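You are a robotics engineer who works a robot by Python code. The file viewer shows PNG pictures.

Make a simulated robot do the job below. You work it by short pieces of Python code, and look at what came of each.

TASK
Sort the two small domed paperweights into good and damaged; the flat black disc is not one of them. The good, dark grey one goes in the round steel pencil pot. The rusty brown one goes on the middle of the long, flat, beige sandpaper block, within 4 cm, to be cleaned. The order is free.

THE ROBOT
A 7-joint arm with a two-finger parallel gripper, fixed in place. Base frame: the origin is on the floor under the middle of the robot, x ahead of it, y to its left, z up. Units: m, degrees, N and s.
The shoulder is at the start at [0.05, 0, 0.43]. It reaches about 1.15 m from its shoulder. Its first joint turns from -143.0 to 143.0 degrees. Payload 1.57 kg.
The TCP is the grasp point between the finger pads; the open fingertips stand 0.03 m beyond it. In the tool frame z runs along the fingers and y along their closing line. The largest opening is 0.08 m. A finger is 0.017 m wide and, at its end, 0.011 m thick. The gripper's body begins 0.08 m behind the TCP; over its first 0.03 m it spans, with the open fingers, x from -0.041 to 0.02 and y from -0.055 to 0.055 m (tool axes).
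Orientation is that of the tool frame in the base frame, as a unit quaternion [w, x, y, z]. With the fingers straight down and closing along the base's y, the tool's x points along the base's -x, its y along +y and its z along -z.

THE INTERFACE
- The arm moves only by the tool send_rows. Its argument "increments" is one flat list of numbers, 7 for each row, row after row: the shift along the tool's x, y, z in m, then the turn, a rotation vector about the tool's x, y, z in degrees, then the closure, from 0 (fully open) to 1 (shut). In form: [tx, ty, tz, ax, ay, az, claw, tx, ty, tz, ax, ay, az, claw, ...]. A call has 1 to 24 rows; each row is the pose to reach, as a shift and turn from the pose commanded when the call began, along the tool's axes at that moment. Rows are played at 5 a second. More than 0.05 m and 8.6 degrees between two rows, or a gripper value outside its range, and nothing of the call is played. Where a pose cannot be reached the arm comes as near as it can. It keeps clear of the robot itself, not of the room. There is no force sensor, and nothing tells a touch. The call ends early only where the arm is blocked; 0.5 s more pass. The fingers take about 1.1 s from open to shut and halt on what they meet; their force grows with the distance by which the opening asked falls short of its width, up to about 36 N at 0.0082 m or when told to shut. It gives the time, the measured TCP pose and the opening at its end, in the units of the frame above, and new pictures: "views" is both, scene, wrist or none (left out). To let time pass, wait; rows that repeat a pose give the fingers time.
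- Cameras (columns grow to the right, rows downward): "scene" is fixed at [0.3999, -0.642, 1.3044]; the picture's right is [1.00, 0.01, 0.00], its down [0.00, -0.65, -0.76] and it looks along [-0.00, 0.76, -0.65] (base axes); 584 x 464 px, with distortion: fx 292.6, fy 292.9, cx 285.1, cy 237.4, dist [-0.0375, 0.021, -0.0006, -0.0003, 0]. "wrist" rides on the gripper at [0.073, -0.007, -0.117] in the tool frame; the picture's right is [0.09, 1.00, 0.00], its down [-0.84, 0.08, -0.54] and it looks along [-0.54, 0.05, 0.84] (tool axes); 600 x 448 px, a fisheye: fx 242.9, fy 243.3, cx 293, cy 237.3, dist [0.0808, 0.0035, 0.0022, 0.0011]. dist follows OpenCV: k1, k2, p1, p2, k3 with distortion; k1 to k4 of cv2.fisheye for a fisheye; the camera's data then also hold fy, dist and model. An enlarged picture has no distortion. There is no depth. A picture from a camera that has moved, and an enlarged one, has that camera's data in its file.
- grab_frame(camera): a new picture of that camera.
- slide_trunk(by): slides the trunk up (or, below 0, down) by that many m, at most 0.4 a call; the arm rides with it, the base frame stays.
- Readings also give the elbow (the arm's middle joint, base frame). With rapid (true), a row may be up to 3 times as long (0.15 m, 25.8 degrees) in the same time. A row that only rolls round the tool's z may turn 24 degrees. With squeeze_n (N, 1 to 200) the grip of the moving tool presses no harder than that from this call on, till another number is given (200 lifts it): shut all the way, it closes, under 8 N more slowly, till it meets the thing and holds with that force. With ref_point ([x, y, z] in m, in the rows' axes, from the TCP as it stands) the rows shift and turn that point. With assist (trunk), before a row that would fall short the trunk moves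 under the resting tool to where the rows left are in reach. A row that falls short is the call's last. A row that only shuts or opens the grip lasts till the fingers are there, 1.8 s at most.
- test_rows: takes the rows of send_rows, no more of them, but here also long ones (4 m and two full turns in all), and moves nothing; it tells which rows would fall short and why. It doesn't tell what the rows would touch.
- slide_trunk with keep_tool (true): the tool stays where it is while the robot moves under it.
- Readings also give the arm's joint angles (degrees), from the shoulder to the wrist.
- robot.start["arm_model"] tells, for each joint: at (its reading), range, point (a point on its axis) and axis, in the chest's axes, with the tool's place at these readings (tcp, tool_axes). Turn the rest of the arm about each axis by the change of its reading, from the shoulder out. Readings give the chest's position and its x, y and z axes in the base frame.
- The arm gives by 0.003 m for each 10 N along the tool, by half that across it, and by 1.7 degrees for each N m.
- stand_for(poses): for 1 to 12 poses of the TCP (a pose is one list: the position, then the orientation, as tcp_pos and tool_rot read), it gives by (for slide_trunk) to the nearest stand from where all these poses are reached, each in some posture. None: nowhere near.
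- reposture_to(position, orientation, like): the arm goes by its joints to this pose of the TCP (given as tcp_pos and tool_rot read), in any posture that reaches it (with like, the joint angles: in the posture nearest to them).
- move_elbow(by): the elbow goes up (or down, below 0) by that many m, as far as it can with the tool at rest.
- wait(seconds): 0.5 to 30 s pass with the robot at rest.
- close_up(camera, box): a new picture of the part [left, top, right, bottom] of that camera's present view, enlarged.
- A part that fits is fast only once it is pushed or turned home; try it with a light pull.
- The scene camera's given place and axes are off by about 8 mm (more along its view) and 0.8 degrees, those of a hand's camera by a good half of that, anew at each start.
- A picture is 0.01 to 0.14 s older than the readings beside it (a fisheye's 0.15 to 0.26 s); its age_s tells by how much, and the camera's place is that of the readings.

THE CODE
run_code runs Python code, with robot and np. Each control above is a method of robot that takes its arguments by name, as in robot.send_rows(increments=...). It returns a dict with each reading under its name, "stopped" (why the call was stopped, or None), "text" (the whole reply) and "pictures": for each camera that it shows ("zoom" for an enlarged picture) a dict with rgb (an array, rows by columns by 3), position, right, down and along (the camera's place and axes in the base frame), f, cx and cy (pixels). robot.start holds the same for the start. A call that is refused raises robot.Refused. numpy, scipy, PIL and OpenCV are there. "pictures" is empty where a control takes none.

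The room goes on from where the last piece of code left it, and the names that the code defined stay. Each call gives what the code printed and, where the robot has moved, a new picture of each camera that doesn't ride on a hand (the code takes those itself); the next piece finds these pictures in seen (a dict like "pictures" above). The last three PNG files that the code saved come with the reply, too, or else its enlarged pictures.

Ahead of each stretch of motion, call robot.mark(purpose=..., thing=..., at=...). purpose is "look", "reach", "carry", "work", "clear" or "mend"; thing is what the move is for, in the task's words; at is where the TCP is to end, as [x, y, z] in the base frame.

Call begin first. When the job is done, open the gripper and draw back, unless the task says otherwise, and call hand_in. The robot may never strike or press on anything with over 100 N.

Request:
begin()

```text
The code runs in /workdir/runs/start0.
time: 0.0
tcp_pos: [0.2771, -0.2602, 0.738]
tool_rot: [0.001, 0.0, 1.0, 0.001]
gripper_width: 0.0802
joint angles: [24.3, -2.9, 15.5, 21.4, -31.4, 34.2, -26.7]
elbow: [0.0604, -0.1506, 1.0122]
trunk travel left (down, up): [-0.15, 0.06]
chest position: [-0.0004, -0.0002, 0.5132]
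chest axes: [[1.0, 0.0, 0.0002], [0.0, 1.0, 0.0001], [-0.0002, -0.0001, 1.0]]
at 0 s; pictures: scene
```

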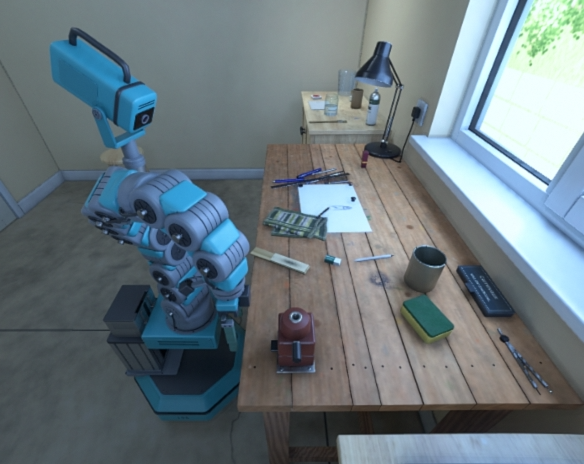

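```python
print(robot.start.keys())
print(robot.start['text'])
print(robot.start['arm_model'])
from PIL import Image
def sv(p,name):
    Image.fromarray(p['rgb']).save(name)
r=robot.close_up(camera='scene',box=[230,130,560,420])
print(r['text']); 
z=r['pictures']['zoom']; print({k:v for k,v in z.items() if k!='rgb'}, z['rgb'].shape)
sv(z,'z0.png')
w=robot.grab_frame(camera='wrist')
print({k:v for k,v in w['pictures']['wrist'].items() if k!='rgb'})
sv(w['pictures']['wrist'],'w0.png')
```

```text
dict_keys(['stopped', 'text', 'time', 'tcp_pos', 'tool_rot', 'gripper_width', 'joint angles', 'elbow', 'trunk travel left (down, up)', 'chest position', 'chest axes', 'pictures', 'arm_model'])
time: 0.0
tcp_pos: [0.2771, -0.2602, 0.738]
tool_rot: [0.001, 0.0, 1.0, 0.001]
gripper_width: 0.0802
joint angles: [24.3, -2.9, 15.5, 21.4, -31.4, 34.2, -26.7]
elbow: [0.0604, -0.1506, 1.0122]
trunk travel left (down, up): [-0.15, 0.06]
chest position: [-0.0004, -0.0002, 0.5132]
chest axes: [[1.0, 0.0, 0.0002], [0.0, 1.0, 0.0001], [-0.0002, -0.0001, 1.0]]
{'at': [24.27, -2.94, 15.46, 21.36, -31.35, 34.23, -26.67], 'range': [[-141.0, 141.0], [-24.0, 37.0], [-36.0, 36.0], [-17.0, 37.0], [-164.0, 164.0], [-39.0, 39.0], [-172.0, 172.0]], 'point': [[0.0501, 0.0001, -0.0847], [0.0401, 0.0046, 0.1437], [0.0125, -0.0039, 0.2834], [0.0645, -0.1532, 0.4942], [0.1272, -0.1847, 0.51], [0.2783, -0.2606, 0.438], [0.2783, -0.2606, 0.378]], 'axis': [[-0.0002, -0.0001, -1.0], [1.233, 2.7349, -0.0006], [1.8018, -0.8122, 0.3062], [1.1237, 3.2582, 2.0302], [0.8717, -0.4378, 0.2201], [1.3464, 2.6809, 0.0], [0.0002, -0.0001, -1.0]], 'slides': [False, False, False, False, False, False, False], 'tcp': [0.2784, -0.2606, 0.223], 'tool_axes': [[-1.0, -0.0001, -0.0002], [-0.0001, 1.0, -0.0001], [0.0002, -0.0001, -1.0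]]}
1.57 times; it has an f, cx and cy of its own
{'position': array([ 0.3999, -0.642 ,  1.3044]), 'right': array([1.   , 0.005, 0.   ]), 'down': array([ 0.0033, -0.6476, -0.762 ]), 'along': array([-0.0038,  0.762 , -0.6476]), 'f': 459.6, 'cx': 116.0, 'cy': 170.8, 'age_s': 0.031} (462, 584, 3)
{'position': array([ 0.2045, -0.2672,  0.8546]), 'right': array([-0.0928,  0.9956, -0.0017]), 'down': array([0.8361, 0.0789, 0.543 ]), 'along': array([ 0.5408,  0.049 , -0.8397]), 'f': 242.9, 'cx': 293.0, 'cy': 237.3, 'fy': 243.3, 'dist': array([0.0808, 0.0035, 0.0022, 0.0011]), 'model': 'fisheye', 'age_s': 0.201}
at 0 s; pictures: z0.png, w0.png
```

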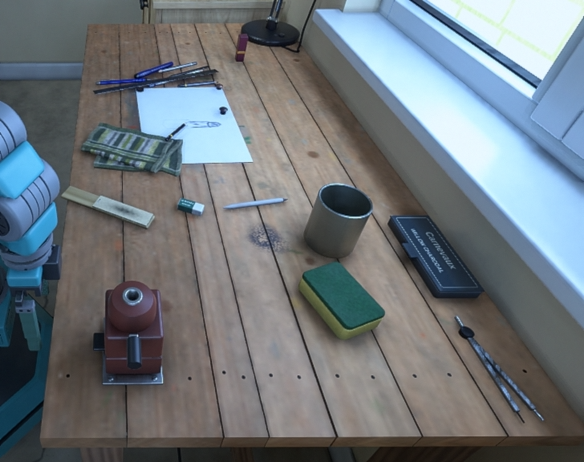

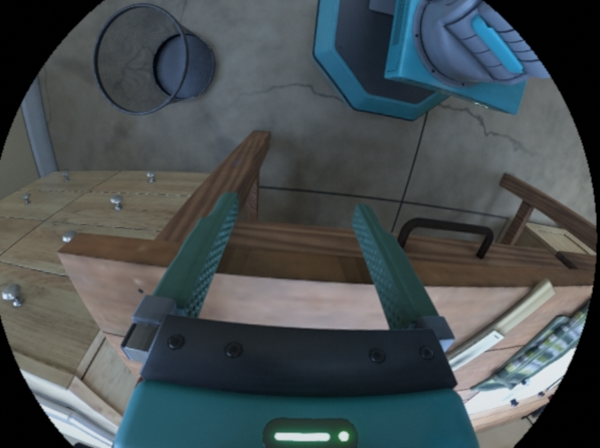

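```python
r=robot.close_up(camera='scene',box=[285,160,385,240]); z1=r['pictures']['zoom']; sv(z1,'z1.png')
r=robot.close_up(camera='scene',box=[325,180,375,220]); z2=r['pictures']['zoom']; sv(z2,'z2.png')
r=robot.close_up(camera='scene',box=[240,200,360,296]); z3=r['pictures']['zoom']; sv(z3,'z3.png')
for z in (z1,z2,z3): print({k:v for k,v in z.items() if k!='rgb'}, z['rgb'].shape)
```

```text
{'position': array([ 0.3999, -0.642 ,  1.3044]), 'right': array([1.   , 0.005, 0.   ]), 'down': array([ 0.0033, -0.6476, -0.762 ]), 'along': array([-0.0038,  0.762 , -0.6476]), 'f': 1681.9, 'cx': 3.1, 'cy': 446.9, 'age_s': 0.031} (462, 584, 3)
{'position': array([ 0.3999, -0.642 ,  1.3044]), 'right': array([1.   , 0.005, 0.   ]), 'down': array([ 0.0033, -0.6476, -0.762 ]), 'along': array([-0.0038,  0.762 , -0.6476]), 'f': 3363.8, 'cx': -457.0, 'cy': 662.0, 'age_s': 0.031} (462, 584, 3)
{'position': array([ 0.3999, -0.642 ,  1.3044]), 'right': array([1.   , 0.005, 0.   ]), 'down': array([ 0.0033, -0.6476, -0.762 ]), 'along': array([-0.0038,  0.762 , -0.6476]), 'f': 1404.6, 'cx': 219.8, 'cy': 179.8, 'age_s': 0.031} (462, 584, 3)
at 0 s; pictures: z1.png, z2.png, z3.png
```

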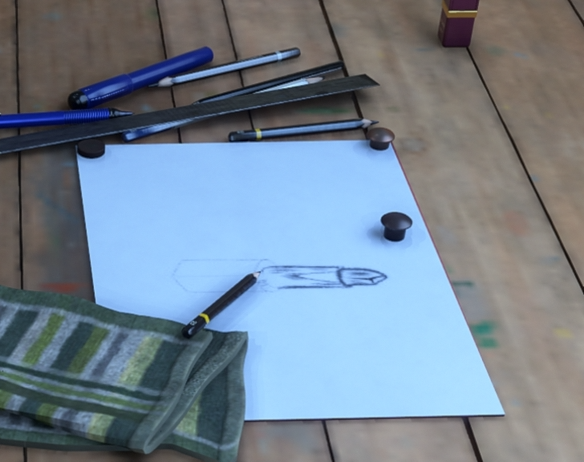

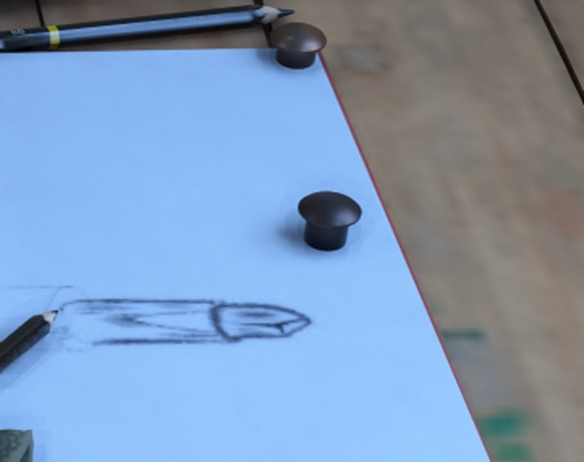

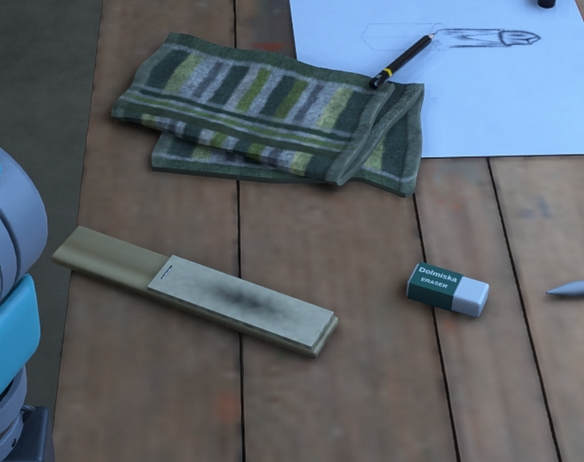

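```python
import cv2
from scipy.spatial.transform import Rotation as R
def ray(p,u,v):
    f=p['f']; fy=p.get('fy',f); K=np.array([[f,0,p['cx']],[0,fy,p['cy']],[0,0,1.]])
    pt=np.array([[[u,v]]],float)
    if p.get('model')=='fisheye':
        x=(u-p['cx'])/f; y=(v-p['cy'])/fy; td=np.hypot(x,y); th=td; k=p['dist']
        for _ in range(30):
            g=th*(1+k[0]*th**2+k[1]*th**4+k[2]*th**6+k[3]*th**8)-td
            th-=g/(1+3*k[0]*th**2+5*k[1]*th**4+7*k[2]*th**6+9*k[3]*th**8)
        dc=np.array([np.sin(th)*x/td,np.sin(th)*y/td,np.cos(th)])
    elif 'dist' in p:
        n=cv2.undistortPoints(pt,K,np.array(p['dist'],float))[0,0]; dc=np.array([n[0],n[1],1])
    else:
        dc=np.array([(u-p['cx'])/f,(v-p['cy'])/fy,1])
    d=dc[0]*np.array(p['right'])+dc[1]*np.array(p['down'])+dc[2]*np.array(p['along'])
    return np.array(p['position'],float),d/np.linalg.norm(d)
def proj(p,X):
    d=np.array(X,float)-p['position']; c=np.array([d@p['right'],d@p['down'],d@p['along']])
    f=p['f']; fy=p.get('fy',f)
    if p.get('model')=='fisheye':
        r=np.hypot(c[0],c[1]); th=np.arctan2(r,c[2]); k=p['dist']
        td=th*(1+k[0]*th**2+k[1]*th**4+k[2]*th**6+k[3]*th**8)
        return np.array([p['cx']+f*td*c[0]/r,p['cy']+fy*td*c[1]/r])
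    if 'dist' in p:
        K=np.array([[f,0,p['cx']],[0,fy,p['cy']],[0,0,1.]])
        return cv2.projectPoints(c[None],np.zeros(3),np.zeros(3),K,np.array(p['dist'],float))[0][0,0]
    return np.array([p['cx']+f*c[0]/c[2],p['cy']+fy*c[1]/c[2]])
def onz(p,u,v,z):
    o,d=ray(p,u,v); return o+d*(z-o[2])/d[2]
def tri(rs):
    A=np.zeros((3,3));b=np.zeros(3)
    for o,d in rs:
        M=np.eye(3)-np.outer(d,d);A+=M;b+=M@o
    X=np.linalg.solve(A,b)
    return X,[np.linalg.norm((np.eye(3)-np.outer(d,d))@(X-o)) for o,d in rs]
np.set_printoptions(precision=4,suppress=True)
w0=w['pictures']['wrist']; s0=robot.start['pictures']['scene']
print({k:v for k,v in s0.items() if k!='rgb'})
def zoom(cam,box,name):
    z=robot.close_up(camera=cam,box=box)['pictures']['zoom']; sv(z,name); return z
za=zoom('wrist',[440,240,600,400],'za.png')
zb=zoom('wrist',[30,210,170,330],'zb.png')
zc=zoom('scene',[200,290,360,420],'zc.png')
for z in (za,zb,zc): print({k:v for k,v in z.items() if k!='rgb'}, z['rgb'].shape)
print(z2['rgb'][25:45,285:315].mean((0,1)), z2['rgb'][198:220,312:348].mean((0,1)))
```

```text
{'position': array([ 0.3999, -0.642 ,  1.3044]), 'right': array([1.   , 0.005, 0.   ]), 'down': array([ 0.0033, -0.6476, -0.762 ]), 'along': array([-0.0038,  0.762 , -0.6476]), 'f': 292.6, 'cx': 285.1, 'cy': 237.4, 'fy': 292.9, 'dist': array([-0.0375,  0.021 , -0.0006, -0.0003,  0.    ]), 'model': 'radial', 'age_s': 0.031}
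{'position': array([ 0.2045, -0.2672,  0.8546]), 'right': array([-0.0928,  0.9956, -0.0017]), 'down': array([0.8361, 0.0789, 0.543 ]), 'along': array([ 0.5408,  0.049 , -0.8397]), 'f': 281.4, 'cx': -3.5, 'cy': -3.5, 'age_s': 0.201} (600, 600, 3)
{'position': array([ 0.2045, -0.2672,  0.8546]), 'right': array([-0.0928,  0.9956, -0.0017]), 'down': array([0.8361, 0.0789, 0.543 ]), 'along': array([ 0.5408,  0.049 , -0.8397]), 'f': 552.1, 'cx': 899.8, 'cy': 186.0, 'age_s': 0.201} (600, 600, 3)
{'position': array([ 0.3999, -0.642 ,  1.3044]), 'right': array([1.   , 0.005, 0.   ]), 'down': array([ 0.0033, -0.6476, -0.762 ]), 'along': array([-0.0038,  0.762 , -0.6476]), 'f': 1020.5, 'cx': 309.7, 'cy': -183.6, 'age_s': 0.031} (462, 584, 3)
[68.4    66.6733 74.0183] [46.9482 52.2412 68.346 ]
at 0 s; pictures: za.png, zb.png, zc.png
```

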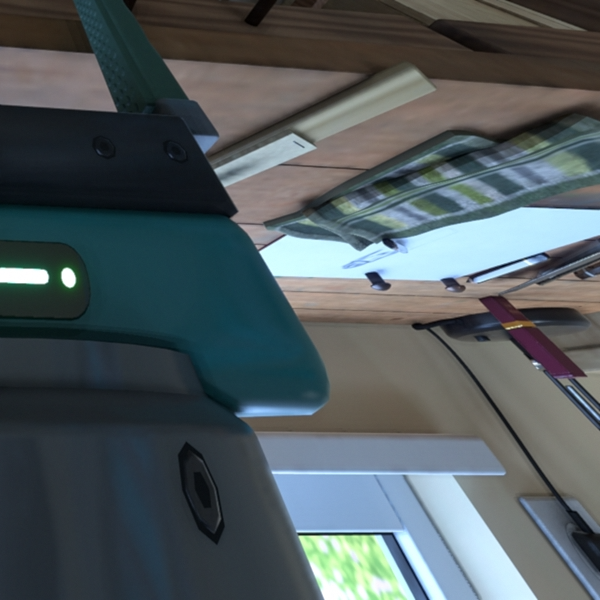

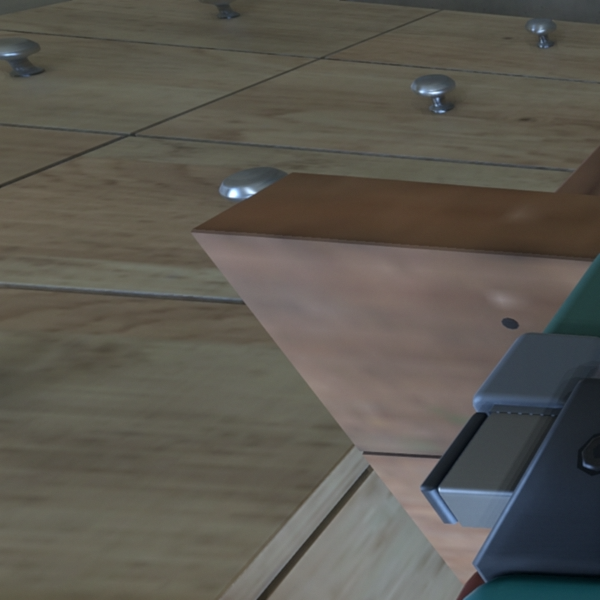

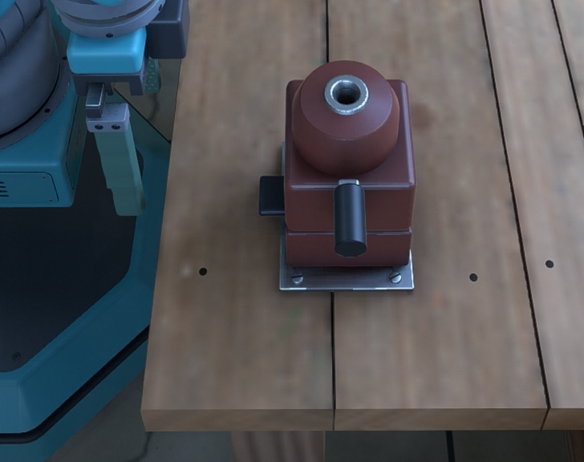

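```python
print('corner',tri([ray(zb,192,232),ray(zc,141,410)]))
print('nail',tri([ray(zb,510,323),ray(zc,203,271)]))
print('staple',tri([ray(za,300,144),ray(z3,167,271)]))
print('dark dome',tri([ray(za,381,287),ray(z2,330,206)]))
print('rust dome',tri([ray(za,455,289),ray(z2,298,36)]))
print('dark base',tri([ray(za,371,274),ray(z2,326,240)]))
print('rust base',tri([ray(za,449,280),ray(z2,295,61)]))
print('paper corner', tri([ray(za,262,250),ray(z1,505,414)]))
print('fingertip',tri([ray(w0,228,193),ray(zc,129,215)]))
```

```text
corner (array([ 0.3119, -0.4438,  0.7396]), [np.float64(0.001647127558842126), np.float64(0.0016471275588421657)])
nail (array([ 0.3385, -0.3713,  0.739 ]), [np.float64(0.00028952762881903805), np.float64(0.0002895276288189274)])
staple (array([ 0.3645, -0.0623,  0.7507]), [np.float64(0.006068427551537044), np.float64(0.006068427551536979)])
dark dome (array([0.6293, 0.2219, 0.7578]), [np.float64(0.005866570331672709), np.float64(0.005866570331672847)])
rust dome (array([0.6367, 0.3266, 0.7559]), [np.float64(0.006292582663397171), np.float64(0.006292582663397506)])
dark base (array([0.6295, 0.2222, 0.7462]), [np.float64(0.006555408036292392), np.float64(0.006555408036292442)])
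rust base (array([0.6363, 0.3279, 0.7473]), [np.float64(0.007783708893006088), np.float64(0.007783708893006017)])
paper corner (array([0.6763, 0.1246, 0.7055]), [np.float64(0.02217164174726712), np.float64(0.022171641747267077)])
fingertip (array([ 0.2806, -0.3096,  0.6837]), [np.float64(0.001889789137188435), np.float64(0.0018897891371883913)])
at 0 s; pictures: none, as the robot has not moved
```

```python
zp=zoom('scene',[395,235,470,300],'zp.png')
zs=zoom('scene',[245,235,320,290],'zs.png')
zf=zoom('scene',[200,285,270,360],'zf.png')
for z in (zp,zs,zf): print({k:v for k,v in z.items() if k!='rgb'}, z['rgb'].shape)
T=np.array(robot.start['tcp_pos'])
for dy in (-0.051,-0.04,0.04,0.051):
  for dx in (-0.0085,0.0085):
    X=T+[dx,dy,-0.03]; print(dy,dx,proj(zf,X),proj(w0,X))
```

```text
{'position': array([ 0.3999, -0.642 ,  1.3044]), 'right': array([1.   , 0.005, 0.   ]), 'down': array([ 0.0033, -0.6476, -0.762 ]), 'along': array([-0.0038,  0.762 , -0.6476]), 'f': 2052.8, 'cx': -753.0, 'cy': 16.5, 'age_s': 0.031} (462, 584, 3)
{'position': array([ 0.3999, -0.642 ,  1.3044]), 'right': array([1.   , 0.005, 0.   ]), 'down': array([ 0.0033, -0.6476, -0.762 ]), 'along': array([-0.0038,  0.762 , -0.6476]), 'f': 2273.8, 'cx': 312.3, 'cy': 35.4, 'age_s': 0.031} (462, 584, 3)
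{'position': array([ 0.3999, -0.642 ,  1.3044]), 'right': array([1.   , 0.005, 0.   ]), 'down': array([ 0.0033, -0.6476, -0.762 ]), 'along': array([-0.0038,  0.762 , -0.6476]), 'f': 1779.1, 'cx': 598.7, 'cy': -289.7, 'age_s': 0.031} (462, 584, 3)
-0.051 -0.0085 [237.6258 378.1546] [218.234  192.7024]
-0.051 0.0085 [284.9404 378.3784] [219.6038 215.3273]
-0.04 -0.0085 [242.4535 349.922 ] [234.3959 193.7344]
-0.04 0.0085 [289.1557 350.14  ] [235.0027 216.4555]
0.04 -0.0085 [274.1258 164.6999] [354.0686 204.1038]
0.04 0.0085 [316.8102 164.8823] [348.9166 225.8367]
0.051 -0.0085 [278.0593 141.6966] [369.4075 205.7817]
0.051 0.0085 [320.2447 141.8748] [363.6193 227.1806]
at 0 s; pictures: zp.png, zs.png, zf.png
```

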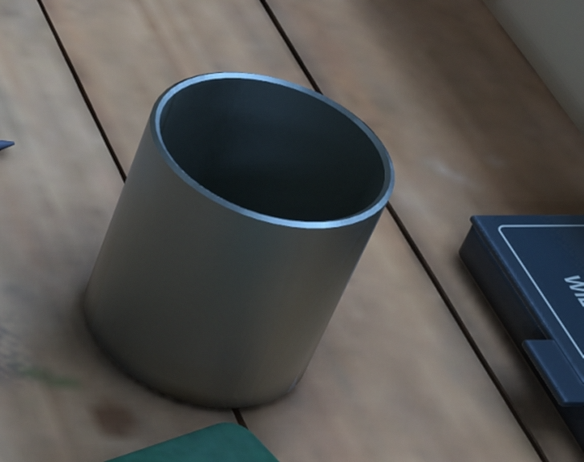

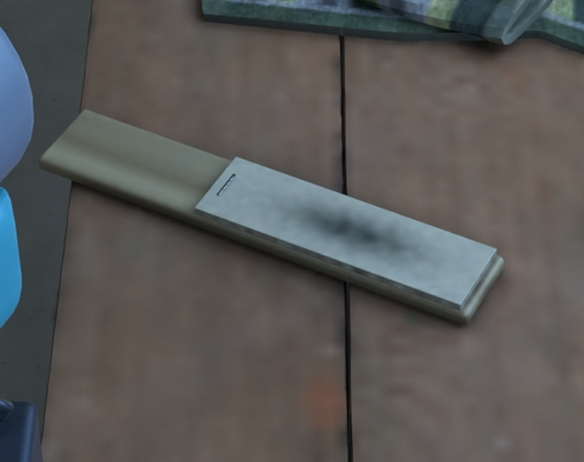

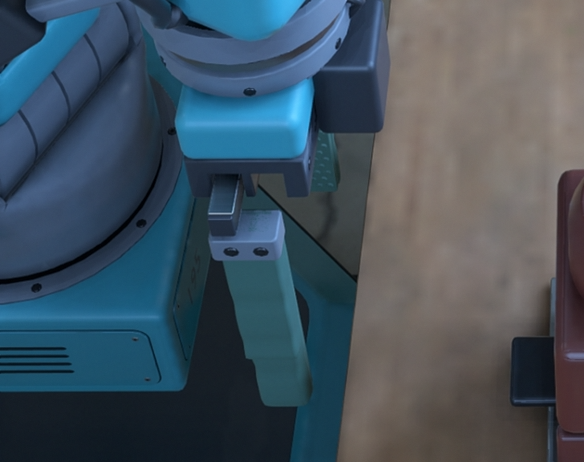

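```python
from scipy.optimize import least_squares
rim=[(151,120),(160,95),(190,76),(230,71),(280,79),(330,99),(370,129),(394,172),(386,204),(355,223),(315,229),(260,221),(210,199),(170,164)]
foot=[(83,310),(92,340),(130,377),(180,401),(230,408),(270,402),(297,385)]
def fit(zt):
    def res(q):
        cx,cy,r,h=q
        return [np.hypot(*(onz(zp,u,v,zt+h)[:2]-[cx,cy]))-r for u,v in rim]+[np.hypot(*(onz(zp,u,v,zt+0.001)[:2]-[cx,cy]))-r for u,v in foot]
    s=least_squares(res,[0.75,-0.05,0.04,0.09]); return s.x,np.abs(s.fun).max()
for zt in (0.73,0.74,0.75): print(fit(zt))
for n,pts,z in (('pad',[(237,157),(497,250),(461,305),(195,208)],0.752),('wood',[(85,110),(504,260),(466,318),(40,160)],0.748)):
    P=np.array([onz(zs,u,v,z) for u,v in pts]); print(n,P,P.mean(0),np.linalg.norm(P-np.roll(P,1,0),axis=1))
for z in (0.755,):
    for n,(a,b) in (('dark',((298,210),(362,212))),('rust',((270,38),(326,41)))):
        A=onz(z2,*a,z);B=onz(z2,*b,z); print(n,(A+B)/2,np.linalg.norm(A-B))
for n,(a,b) in (('dark',((304,238),(347,240))),('rust',((276,59),(315,60)))):
        A=onz(z2,*a,0.742);B=onz(z2,*b,0.742); print(n,(A+B)/2,np.linalg.norm(A-B))
for u,v in [(76,143),(392,140),(505,414),(245,419)]: print(onz(z1,u,v,0.742))
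print('pencil tip',onz(z1,380,122,0.744),onz(z1,229,137,0.744))
```

```text
(array([ 0.7431, -0.1407,  0.0383,  0.092 ]), np.float64(0.0010820315703135297))
(array([ 0.7371, -0.1495,  0.0376,  0.0904]), np.float64(0.0010631611113400136))
(array([ 0.7312, -0.1582,  0.037 ,  0.0889]), np.float64(0.0010442905564707755))
pad [[ 0.3704 -0.0584  0.752 ]
 [ 0.4596 -0.1036  0.752 ]
 [ 0.4463 -0.1288  0.752 ]
 [ 0.3567 -0.084   0.752 ]] [ 0.4083 -0.0937  0.752 ] [0.029  0.1    0.0285 0.1002]
wood [[ 0.3142 -0.0296  0.748 ]
 [ 0.4621 -0.1044  0.748 ]
 [ 0.448  -0.1309  0.748 ]
 [ 0.3003 -0.0561  0.748 ]] [ 0.3812 -0.0803  0.748 ] [0.0299 0.1658 0.03   0.1656]
dark [0.6313 0.2142 0.755 ] 0.019000684355076004
rust [0.6385 0.3156 0.755 ] 0.017831118227910635
dark [0.6327 0.2189 0.742 ] 0.012881669557833401
rust [0.6412 0.3253 0.742 ] 0.012664611533062893
[0.4429 0.3277 0.742 ]
[0.6507 0.3326 0.742 ]
[0.6617 0.0479 0.742 ]
[0.5239 0.0431 0.742 ]
pencil tip [0.6459 0.3527 0.744 ] [0.5434 0.3325 0.744 ]
at 0 s; pictures: none, as the robot has not moved
```

```python
def Rdown(yaw):  # yaw: turn about base z from the start orientation
    return R.from_euler('z',yaw,degrees=True)*R.from_quat([0,1,0,0])
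def q_of(Rm):
    x,y,z,w_=Rm.as_quat(); return [w_,x,y,z]
def R_of(q): return R.from_quat([q[1],q[2],q[3],q[0]])
cmd={'p':np.array(robot.start['tcp_pos'],float),'R':R_of(robot.start['tool_rot'])}
def rows_of(poses):
    out=[]
    for p,Rm,c in poses:
        out+=list(cmd['R'].inv().apply(np.array(p)-cmd['p']))+list((cmd['R'].inv()*Rm).as_rotvec(degrees=True))+[c]
    return [float(x) for x in out]
for yaw in (100,-75):
    poses=[([0.28,-0.24,0.83],Rdown(0),0.5),([0.45,0.0,0.88],Rdown(yaw/2),0.5),([0.64,0.32,0.86],Rdown(yaw),0.5),([0.64,0.32,0.775],Rdown(yaw),0.5),([0.64,0.32,0.84],Rdown(yaw),0.5),([0.39,-0.085,0.84],Rdown(yaw*0.6),0.5),([0.39,-0.085,0.785],Rdown(yaw*0.6),0.5),([0.63,0.22,0.84],Rdown(yaw*0.3),0.5),([0.63,0.22,0.775],Rdown(yaw*0.3),0.5),([0.737,-0.15,0.9],Rdown(0),0.5),([0.737,-0.15,0.775],Rdown(0),0.5)]
    print(yaw,robot.test_rows(increments=rows_of(poses))['text'])
    print(robot.stand_for(poses=[list(map(float,p))+[float(x) for x in q_of(Rm)] for p,Rm,c in poses])['text'])
```

```text
100 would fall short: row 2, 3, 4, 5, 6, 8, 9, 10, 11 (row 2: joint 6 at its end (1 is at the shoulder); short by 0.256 m and 43.0 degrees; no clear posture reaches the last pose from here; it does with the tool turned by [0.0, -30.0, 0.0] degrees about the base axes; with assist the robot looks for a place from which the rows are in reach)
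by: None
-75 would fall short: row 2, 3, 4, 5, 6, 8, 9, 10, 11 (row 2: joint 6 at its end (1 is at the shoulder); short by 0.256 m and 32.0 degrees; no clear posture reaches the last pose from here; it does with the tool turned by [0.0, -30.0, 0.0] degrees about the base axes; with assist the robot looks for a place from which the rows are in reach)
by: None
at 0 s; pictures: scene
```

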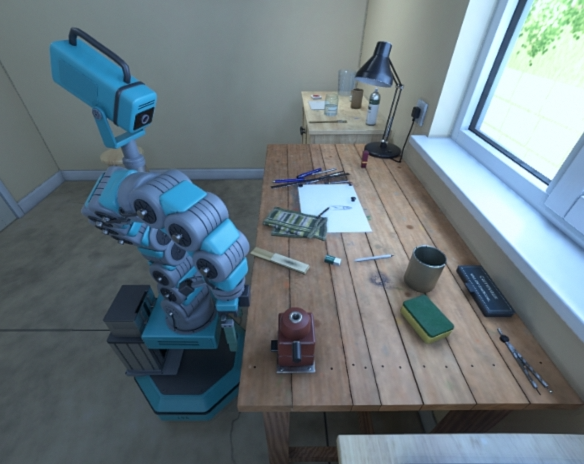

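```python
def Rtool(az,tilt,roll=0):
    # fingers lean outward (toward azimuth az) by tilt; roll about own axis, 0: camera on robot's side
    return R.from_euler('z',az,degrees=True)*R.from_euler('y',-tilt,degrees=True)*R.from_euler('z',roll,degrees=True)*R.from_quat([0,1,0,0])
def sf(p,Rm):
    try:
        r=robot.stand_for(poses=[[float(x) for x in p]+[float(x) for x in q_of(Rm)]]); return r.get('by')
    except robot.Refused as e: return 'ref '+str(e)
places={'rust':[0.641,0.325,0.775],'rustH':[0.641,0.325,0.83],'dark':[0.632,0.219,0.775],'block':[0.39,-0.085,0.787],'blockH':[0.39,-0.085,0.84],'pot':[0.737,-0.15,0.778],'potH':[0.737,-0.15,0.88]}
for n,p in places.items():
    az=np.degrees(np.arctan2(p[1],p[0]-0.05))
    print(n,round(az),[(t,sf(p,Rtool(az,t))) for t in (0,5,10,15,20,30,45)])
```

```text
rust 29 [(0, None), (5, None), (10, None), (15, None), (20, 0.0), (30, 0.0), (45, 0.0)]
rustH 29 [(0, None), (5, None), (10, None), (15, None), (20, None), (30, 0.0), (45, 0.0)]
dark 21 [(0, None), (5, None), (10, 0.0), (15, 0.0), (20, 0.0), (30, 0.0), (45, 0.0)]
block -14 [(0, 0.0), (5, 0.0), (10, 0.0), (15, 0.0), (20, 0.0), (30, 0.0), (45, 0.0)]
blockH -14 [(0, None), (5, 0.0), (10, 0.0), (15, 0.0), (20, 0.0), (30, 0.0), (45, 0.0)]
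pot -12 [(0, None), (5, None), (10, None), (15, None), (20, 0.0), (30, 0.0), (45, 0.0)]
potH -12 [(0, None), (5, None), (10, None), (15, None), (20, None), (30, None), (45, 0.0)]
at 0 s; pictures: scene
```

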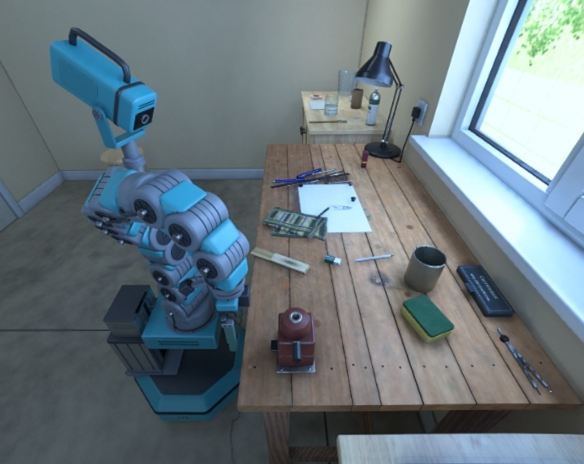

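```python
import time
t0=time.time()
for n,xy in (('pot',[0.737,-0.15]),('rust',[0.641,0.325]),('dark',[0.632,0.219]),('block',[0.39,-0.085])):
    az=np.degrees(np.arctan2(xy[1],xy[0]-0.05))
    for z in (0.775,0.82,0.86):
        out=[]
        for t in range(0,44,2):
            tip=np.array(xy+[z-0.03]); Rm=Rtool(az,t); p=tip-Rm.apply([0,0,0.03])
            b=sf(p,Rm)
            if b is not None: out.append((t,b))
            if b==0.0: break
        print(n,z,out, round(time.time()-t0))
```

```text
pot 0.775 [(18, 0.0)] 1
pot 0.82 [(24, 0.0)] 2
pot 0.86 [(30, 0.0)] 3
rust 0.775 [(16, 0.0)] 3
rust 0.82 [(20, 0.0)] 4
rust 0.86 [(26, 0.0)] 5
dark 0.775 [(10, 0.0)] 5
dark 0.82 [(16, 0.0)] 6
dark 0.86 [(20, 0.0)] 7
block 0.775 [(0, 0.0)] 7
block 0.82 [(0, 0.0)] 7
block 0.86 [(6, 0.0)] 7
at 0 s; pictures: scene
```

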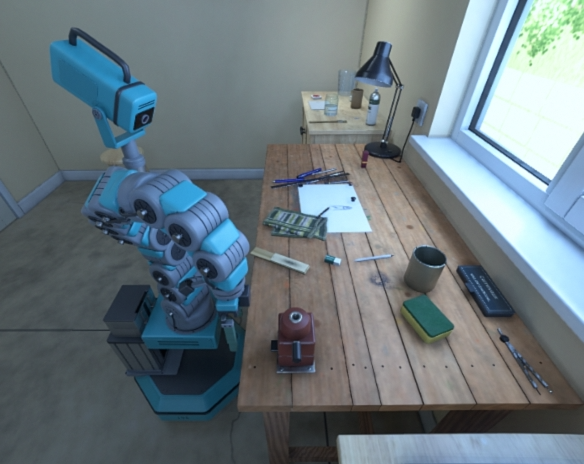

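```python
def tipP(tip,Rm): return np.array(tip,float)-Rm.apply([0,0,0.03])
def test(poses):
    return robot.test_rows(increments=rows_of(poses))['text']
for t in (14,18,22,26):
    Rm=Rtool(29,t)
    poses=[([0.28,-0.24,0.80],Rtool(-10,3,10),0.5),([0.36,-0.12,0.84],Rtool(-10,15,10),0.5),([0.5,0.1,0.85],Rtool(12,25),0.5),(tipP([0.62,0.31,0.80],Rtool(29,28)),Rtool(29,28),0.5),(tipP([0.641,0.325,0.745],Rm),Rm,0.5)]
    print(t,test(poses))
for z in (0.3,0.4,0.5,0.6,0.7,0.74,0.76,0.78): print(z,[sf([x,0,z],Rtool(0,0)) for x in (0.3,0.4,0.5,0.55,0.6,0.65,0.7,0.75,0.8)])
```

```text
14 every row is in reach
18 every row is in reach
22 every row is in reach
26 every row is in reach
0.3 [None, 0.0, 0.0, 0.0, 0.0, 0.0, 0.0, 0.0, 0.0]
0.4 [None, 0.0, 0.0, 0.0, 0.0, 0.0, 0.0, 0.0, 0.0]
0.5 [-0.1, 0.0, 0.0, 0.0, 0.0, 0.0, 0.0, 0.0, None]
0.6 [0.0, 0.0, 0.0, 0.0, 0.0, 0.0, 0.0, 0.0, None]
0.7 [0.0, 0.0, 0.0, 0.0, 0.0, 0.0, None, None, None]
0.74 [0.0, 0.0, 0.0, 0.0, 0.0, None, None, None, None]
0.76 [0.0, 0.0, 0.0, 0.0, 0.0, None, None, None, None]
0.78 [0.0, 0.0, 0.0, 0.0, None, None, None, None, None]
at 0 s; pictures: scene
```

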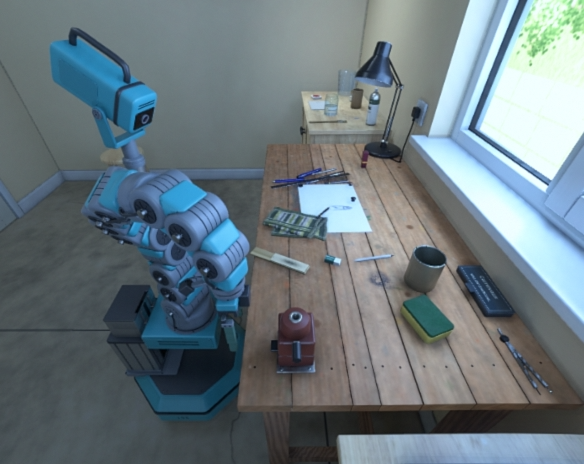

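```python
pre=[([0.28,-0.24,0.80],Rtool(-10,3,10),0.5),([0.36,-0.12,0.84],Rtool(-10,15,10),0.5),([0.5,0.1,0.85],Rtool(12,25),0.5),(tipP([0.62,0.31,0.80],Rtool(29,28)),Rtool(29,28),0.5)]
for t in (0,4,8,10,12):
    Rm=Rtool(29,t)
    print(t,test(pre+[(tipP([0.641,0.325,0.745],Rm),Rm,0.5)]))
pre2=pre[:2]+[([0.6,-0.12,0.89],Rtool(-12,30),0.5)]
for z,ts in ((0.84,(20,24,28,32,36)),(0.75,(6,10,14,18))):
  for t in ts:
    Rm=Rtool(-12,t)
    print(z,t,test(pre2+[(tipP([0.737,-0.15,z],Rm),Rm,0.5)]))
```

```text
0 would fall short: row 5 (row 5: joint 6 at its end (1 is at the shoulder); short by 0.04 m and 17.0 degrees; no clear posture reaches the last pose from here; it does with the tool turned by [29.0, -8.0, 0.0] degrees about the base axes; with assist the robot looks for a place from which the rows are in reach)
4 would fall short: row 5 (row 5: joint 6 at its end (1 is at the shoulder); short by 0.033 m and 13.0 degrees; no clear posture reaches the last pose from here; it does with the tool turned by [7.0, -13.0, 0.0] degrees about the base axes; with assist the robot looks for a place from which the rows are in reach)
8 would fall short: row 5 (row 5: joint 6 at its end (1 is at the shoulder); short by 0.026 m and 9.0 degrees; no clear posture reaches the last pose from here; it does with the tool turned by [14.0, -4.0, 1.0] degrees about the base axes; with assist the robot looks for a place from which the rows are in reach)
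10 would fall short: row 5 (row 5: joint 6 at its end (1 is at the shoulder); short by 0.021 m and 6.0 degrees; the last pose is in reach with the trunk moved by 0.05 m; with assist the robot looks for a place from which the rows are in reach)
12 would fall short: row 5 (row 5: joint 6 at its end (1 is at the shoulder); short by 0.014 m and 4.0 degrees; the last pose is in reach with the trunk moved by 0.05 m; with assist the robot looks for a place from which the rows are in reach)
0.84 20 would fall short: row 4 (row 4: joint 6 at its end (1 is at the shoulder); short by 0.062 m and 4.0 degrees; no clear posture reaches the last pose from here; it does with the tool turned by [-3.0, -15.0, 0.0] degrees about the base axes; with assist the robot looks for a place from which the rows are in reach)
0.84 24 would fall short: row 4 (row 4: joint 6 at its end (1 is at the shoulder); short by 0.043 m and 2.0 degrees; the last pose is in reach with the trunk moved by 0.05 m; with assist the robot looks for a place from which the rows are in reach)
0.84 28 would fall short: row 4 (row 4: joint 6 at its end (1 is at the shoulder); short by 0.019 m and 0.0 degrees; the last pose is in reach with the trunk moved by 0.05 m; with assist the robot looks for a place from which the rows are in reach)
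0.84 32 every row is in reach
0.84 36 every row is in reach
0.75 6 would fall short: row 4 (row 4: joint 6 at its end (1 is at the shoulder); short by 0.09 m and 12.0 degrees; no clear posture reaches the last pose from here; it does with the tool turned by [-3.0, -15.0, 0.0] degrees about the base axes; with assist the robot looks for a place from which the rows are in reach)
0.75 10 would fall short: row 4 (row 4: joint 6 at its end (1 is at the shoulder); short by 0.072 m and 8.0 degrees; no clear posture reaches the last pose from here; it does with the tool turned by [8.0, -13.0, 2.0] degrees about the base axes; with assist the robot looks for a place from which the rows are in reach)
0.75 14 would fall short: row 4 (row 4: joint 6 at its end (1 is at the shoulder); short by 0.043 m and 4.0 degrees; the last pose is in reach with the trunk moved by 0.05 m; with assist the robot looks for a place from which the rows are in reach)
0.75 18 every row is in reach
at 0 s; pictures: scene
```

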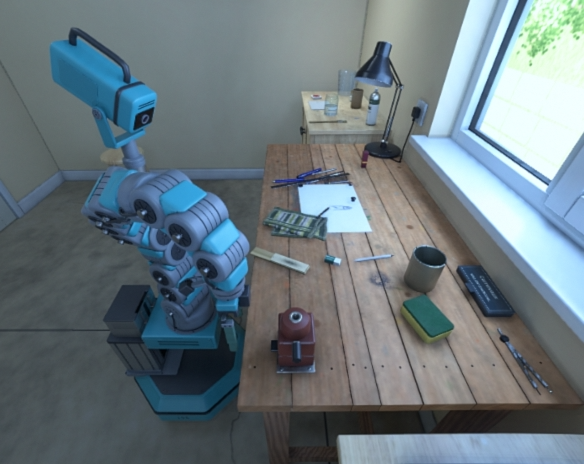

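```python
zfi=zoom('wrist',[110,170,290,350],'zfi.png'); print({k:v for k,v in zfi.items() if k!='rgb'})
obs=[]  # (readings, scene, wrist)
robot.mark(purpose='reach',thing='rusty brown paperweight',at=[0.277,-0.26,0.798])
r=robot.slide_trunk(by=0.06); print(r['text'])
```

```text
{'position': array([ 0.2045, -0.2672,  0.8546]), 'right': array([-0.0928,  0.9956, -0.0017]), 'down': array([0.8361, 0.0789, 0.543 ]), 'along': array([ 0.5408,  0.049 , -0.8397]), 'f': 646.4, 'cx': 607.9, 'cy': 219.8, 'age_s': 0.201}
time: 1.3
tcp_pos: [0.2788, -0.2608, 0.7966]
tool_rot: [0.002, 0.0, 1.0, 0.001]
gripper_width: 0.0802
joint angles: [24.3, -2.9, 15.5, 21.4, -31.3, 34.2, -26.6]
elbow: [0.0615, -0.1492, 1.0686]
trunk travel left (down, up): [-0.21, 0.0]
chest position: [-0.0, 0.0002, 0.5739]
chest axes: [[1.0, 0.0, 0.0002], [0.0, 1.0, 0.0001], [-0.0002, -0.0001, 1.0]]
at 1 s; pictures: scene, zfi.png
```

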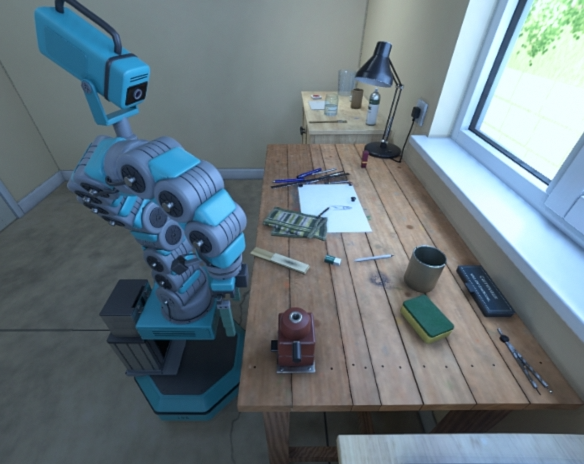

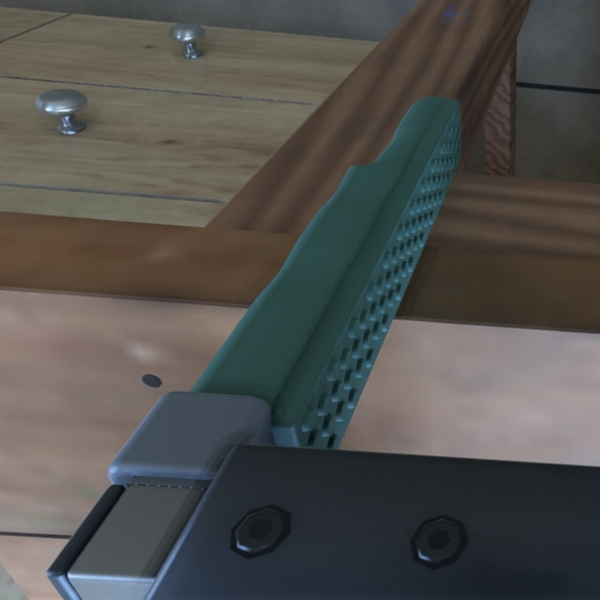

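```python
T0=np.array(robot.start['tcp_pos']);R0=R_of(robot.start['tool_rot'])
def to_tool(p,u,v,xt,T=T0,Rm=R0):
    o,d=ray(p,u,v); o=Rm.inv().apply(o-T); d=Rm.inv().apply(d); return o+d*(xt-o[0])/d[0]
for uv in [(458,101),(420,99),(398,125),(377,162),(350,168),(335,195),(305,230),(280,275),(250,310),(192,392),(298,428),(380,260)]:
    print(uv,to_tool(zfi,*uv,0.0085))
r1=r
w1=robot.grab_frame(camera='wrist')['pictures']['wrist']; sv(w1,'w1.png')
za1=zoom('wrist',[430,200,600,370],'za1.png')
zf1=zoom('scene',[195,275,265,350],'zf1.png')
for z in (za1,zf1): print({k:v for k,v in z.items() if k!='rgb'})
```

```text
(458, 101) [ 0.0085 -0.0379  0.0308]
(420, 99) [ 0.0085 -0.0468  0.0299]
(398, 125) [ 0.0085 -0.0479  0.0147]
(377, 162) [ 0.0085 -0.0473 -0.0027]
(350, 168) [ 0.0085 -0.0515 -0.006 ]
(335, 195) [ 0.0085 -0.0507 -0.0162]
(305, 230) [ 0.0085 -0.0516 -0.0277]
(280, 275) [ 0.0085 -0.0506 -0.0398]
(250, 310) [ 0.0085 -0.0513 -0.0478]
(192, 392) [ 0.0085 -0.0512 -0.0628]
(298, 428) [ 0.0085 -0.037  -0.067 ]
(380, 260) [ 0.0085 -0.0373 -0.0343]
{'position': array([ 0.2056, -0.2659,  0.9135]), 'right': array([-0.092 ,  0.9958,  0.0026]), 'down': array([0.8368, 0.0759, 0.5423]), 'along': array([ 0.5398,  0.0521, -0.8402]), 'f': 139.9, 'cx': 299.8, 'cy': 299.8, 'age_s': 0.183}
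{'position': array([ 0.3999, -0.642 ,  1.3044]), 'right': array([1.   , 0.005, 0.   ]), 'down': array([ 0.0033, -0.6476, -0.762 ]), 'along': array([-0.0038,  0.762 , -0.6476]), 'f': 1781.0, 'cx': 629.5, 'cy': -228.8, 'age_s': 0.047}
at 1 s; pictures: w1.png, za1.png, zf1.png
```

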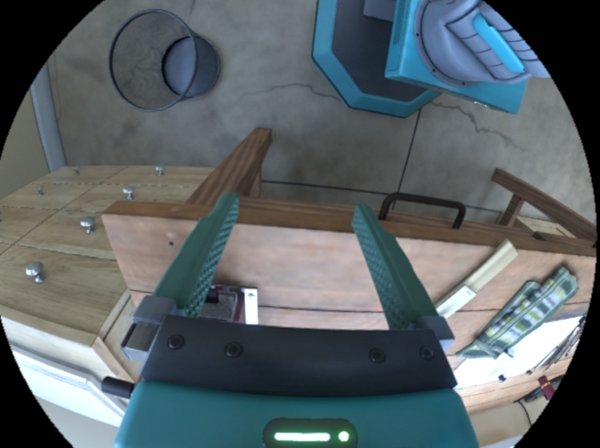

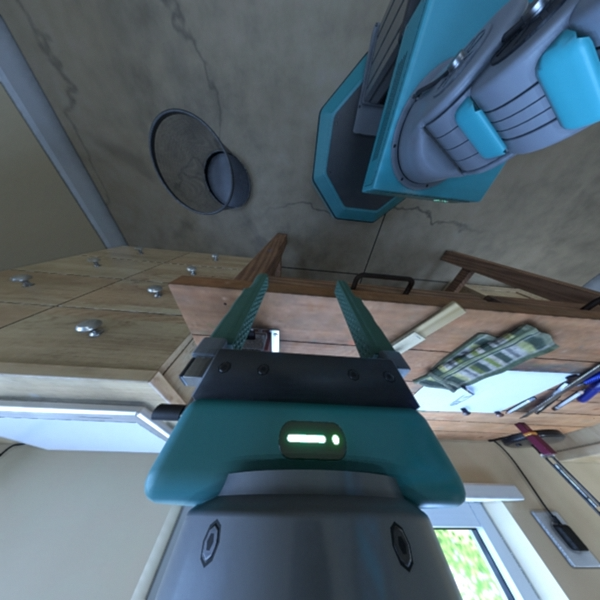

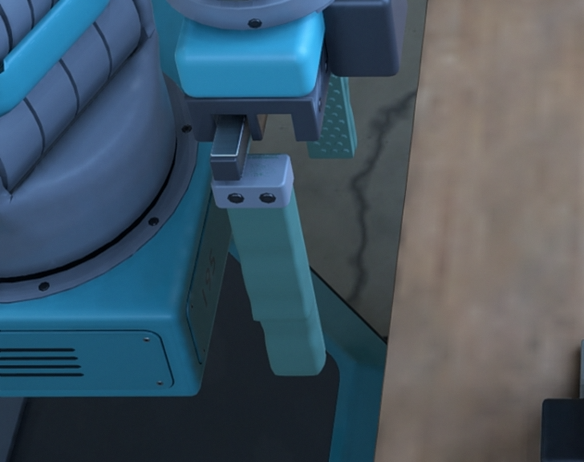

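```python
from scipy.interpolate import PchipInterpolator, CubicSpline
cmd['p']=cmd['p']+[0,0,0.06]
def path(wps,c0,c1,vmax=0.044,amax=7.5,cspan=(0.0,0.8),nmin=2):
    """wps: list of (tcp, R) after the present commanded pose. smooth, eased rows."""
    P=np.array([cmd['p']]+[np.array(w_[0],float) for w_ in wps]); Rs=[cmd['R']]+[w_[1] for w_ in wps]
    Rref=Rs[len(Rs)//2]
    V=np.array([(Rref.inv()*x).as_rotvec() for x in Rs])
    seg=[max(np.linalg.norm(P[i+1]-P[i])/vmax,np.degrees((Rs[i].inv()*Rs[i+1]).magnitude())/amax,1e-3) for i in range(len(P)-1)]
    s=np.r_[0,np.cumsum(seg)]
    fp=PchipInterpolator(s,P); fr=PchipInterpolator(s,V)
    ss=np.linspace(0,s[-1],600); pp=fp(ss); rr=Rref*R.from_rotvec(fr(ss))
    dl=np.maximum(np.linalg.norm(np.diff(pp,axis=0),axis=1)/vmax,np.degrees((rr[:-1].inv()*rr[1:]).magnitude())/amax)
    L=np.r_[0,np.cumsum(dl)]
    n=nmin
    while True:
        k=np.arange(n)+0.5; wgt=np.minimum(1,np.minimum(k+0.3,n-k+0.1)/2.5)
        if wgt.sum()>=L[-1]: break
        n+=1
    u=np.cumsum(wgt)/wgt.sum(); si=np.interp(u*L[-1],L,ss)
    out=[]
    for i,x in enumerate(si):
        a=np.clip(((i+1)/n-cspan[0])/(cspan[1]-cspan[0]),0,1)
        out.append((fp(x),Rref*R.from_rotvec(fr(x)),c0+(c1-c0)*a))
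    return out
def show(poses):
    for p,Rm,c in poses: print(p,'tip',p+Rm.apply([0,0,0.03]),'lean %.1f'%np.degrees(np.arccos(-Rm.apply([0,0,1])[2])),'c %.2f'%c)
def go(poses,**kw):
    r=robot.send_rows(increments=rows_of(poses),**kw)
    cmd['p']=np.array(poses[-1][0],float); cmd['R']=poses[-1][1]; cmd['c']=poses[-1][2]
    print(r['text']); print('err',np.array(r['tcp_pos'])-cmd['p'],(cmd['R'].inv()*R_of(r['tool_rot'])).as_rotvec(degrees=True))
    return r
Rg=Rtool(72,20); Rh=Rtool(68,25)
tipH=np.array([0.641,0.325,0.745])-Rg.apply([0,0,0.06])
print(tipH)
wps=[([0.32,-0.16,0.835],Rtool(8,5)),([0.46,0.07,0.845],Rtool(36,16)),(tipP(tipH,Rh),Rh)]
pa=path(wps,0,0.5); print(len(pa)); show(pa); print(test(pa))
for az,t in ((72,20),(72,16),(72,13),(80,20),(80,16),(90,20)):
    Rm=Rtool(az,t); print(az,t,test(pa[::3]+[pa[-1],(tipP([0.641,0.325,0.745],Rm),Rm,0.5)]))
```

```text
[0.6347 0.3055 0.8014]
18
[ 0.2815 -0.2487  0.8034] tip [ 0.2818 -0.2487  0.7734] lean 0.7 c 0.03
[ 0.2917 -0.2231  0.8155] tip [ 0.2927 -0.2229  0.7856] lean 1.9 c 0.07
[ 0.3073 -0.1869  0.8296] tip [ 0.3092 -0.1866  0.7997] lean 3.7 c 0.10
[ 0.3252 -0.1496  0.8359] tip [ 0.3281 -0.1492  0.806 ] lean 5.5 c 0.14
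[ 0.3448 -0.1127  0.8387] tip [ 0.3486 -0.1119  0.8089] lean 7.3 c 0.17
[ 0.3656 -0.0764  0.8409] tip [ 0.3702 -0.075   0.8113] lean 9.1 c 0.21
[ 0.3874 -0.0406  0.8426] tip [ 0.3927 -0.0385  0.8132] lean 10.9 c 0.24
[ 0.4099 -0.0053  0.8439] tip [ 0.4157 -0.0024  0.8146] lean 12.6 c 0.28
[0.4329 0.0297 0.8447] tip [0.4392 0.0335 0.8156] lean 14.2 c 0.31
[0.4563 0.0645 0.845 ] tip [0.4629 0.0692 0.8161] lean 15.8 c 0.35
[0.48   0.0991 0.8447] tip [0.4869 0.1047 0.816 ] lean 17.2 c 0.38
[0.5043 0.1332 0.8436] tip [0.5112 0.1399 0.8152] lean 18.6 c 0.42
[0.529  0.1669 0.8418] tip [0.5358 0.1746 0.8136] lean 20.0 c 0.45
[0.5543 0.2002 0.8392] tip [0.5608 0.209  0.8113] lean 21.3 c 0.49
[0.5801 0.2331 0.8361] tip [0.5862 0.243  0.8084] lean 22.6 c 0.50
[0.6064 0.2656 0.8323] tip [0.6118 0.2764 0.8049] lean 23.9 c 0.50
[0.6235 0.2861 0.8296] tip [0.6284 0.2976 0.8024] lean 24.7 c 0.50
[0.6299 0.2937 0.8286] tip [0.6347 0.3055 0.8014] lean 25.0 c 0.50
every row is in reach
72 20 every row is in reach
72 16 every row is in reach
72 13 every row is in reach
80 20 every row is in reach
80 16 every row is in reach
90 20 every row is in reach
at 1 s; pictures: scene
```

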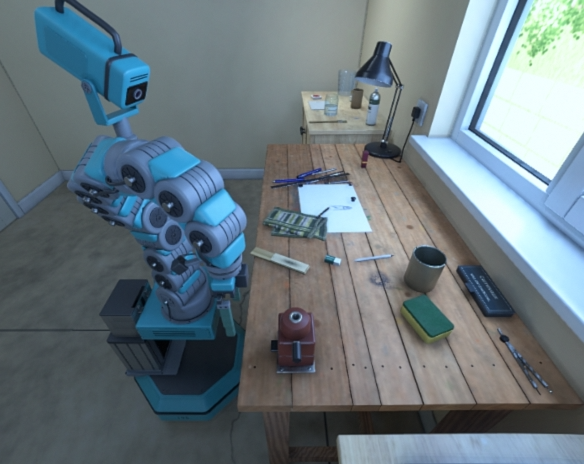

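```python
Rg=Rtool(80,16); Rh=Rtool(78,22)
tipH=np.array([0.641,0.325,0.745])-Rtool(80,19).apply([0,0,0.055])
wps=[([0.32,-0.16,0.835],Rtool(10,5)),([0.46,0.07,0.842],Rtool(42,15)),(tipP(tipH,Rh),Rh)]
pa=path(wps,0,0.5); tx=test(pa); print(len(pa),tx)
if tx.startswith('every'):
    robot.mark(purpose='reach',thing='rusty brown paperweight',at=[float(x) for x in pa[-1][0]])
    r2=go(pa)
    w2=robot.grab_frame(camera='wrist')['pictures']['wrist']; sv(w2,'w2.png')
    print({k:v for k,v in w2.items() if k!='rgb'})
```

```text
18 every row is in reach
time: 6.3
tcp_pos: [0.6375, 0.2946, 0.8239]
tool_rot: [0.147, -0.617, 0.764, 0.121]
gripper_width: 0.04
joint angles: [-33.1, 14.9, 8.2, 2.2, 7.5, 37.7, -53.9]
elbow: [0.4015, 0.1189, 0.9919]
joints allow a turn about the tool's z of: [220.0, -120.0]
trunk travel left (down, up): [-0.21, 0.0]
chest position: [0.0011, 0.0017, 0.5748]
chest axes: [[1.0, 0.0, -0.0022], [0.0, 1.0, -0.0021], [0.0022, 0.0021, 1.0]]
err [ 0.0019 -0.0018 -0.0009] [-0.143   0.0561  0.1797]
{'position': array([0.6209, 0.1857, 0.9038]), 'right': array([-0.9916,  0.1259, -0.0289]), 'down': array([0.0496, 0.5777, 0.8147]), 'along': array([ 0.1193,  0.8064, -0.5791]), 'f': 242.9, 'cx': 293.0, 'cy': 237.3, 'fy': 243.3, 'dist': array([0.0808, 0.0035, 0.0022, 0.0011]), 'model': 'fisheye', 'age_s': 0.171}
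at 6 s; pictures: scene, w2.png
```

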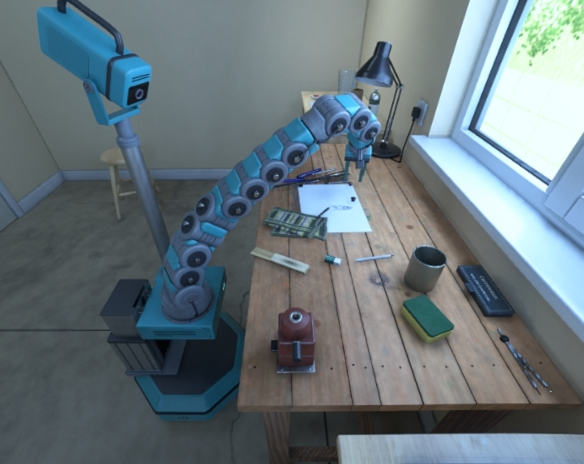

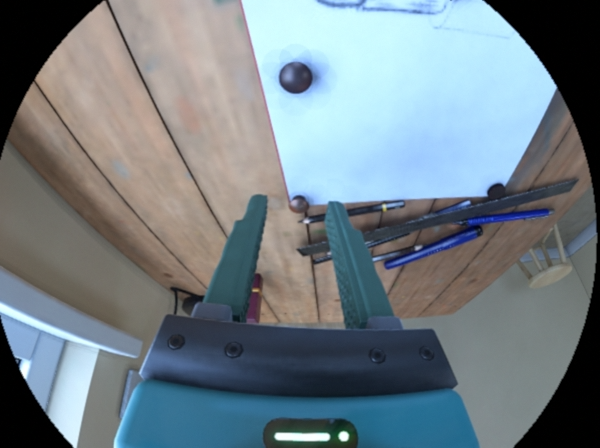

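```python
zw2=zoom('wrist',[240,160,360,260],'zw2.png')
zw2b=zoom('wrist',[245,30,345,125],'zw2b.png')
zs2=zoom('scene',[320,145,395,210],'zs2.png')
for z in (zw2,zw2b,zs2): print({k:v for k,v in z.items() if k!='rgb'})
```

```text
{'position': array([0.6209, 0.1857, 0.9038]), 'right': array([-0.9916,  0.1259, -0.0289]), 'down': array([0.0496, 0.5777, 0.8147]), 'along': array([ 0.1193,  0.8064, -0.5791]), 'f': 1164.3, 'cx': 263.6, 'cy': 438.1, 'age_s': 0.171}
{'position': array([0.6209, 0.1857, 0.9038]), 'right': array([-0.9916,  0.1259, -0.0289]), 'down': array([0.0496, 0.5777, 0.8147]), 'along': array([ 0.1193,  0.8064, -0.5791]), 'f': 1047.4, 'cx': 288.7, 'cy': 1110.8, 'age_s': 0.171}
{'position': array([ 0.3999, -0.642 ,  1.3044]), 'right': array([1.   , 0.005, 0.   ]), 'down': array([ 0.0033, -0.6476, -0.762 ]), 'along': array([-0.0038,  0.762 , -0.6476]), 'f': 2060.7, 'cx': -221.3, 'cy': 654.7, 'age_s': 0.034}
at 6 s; pictures: zw2.png, zw2b.png, zs2.png
```

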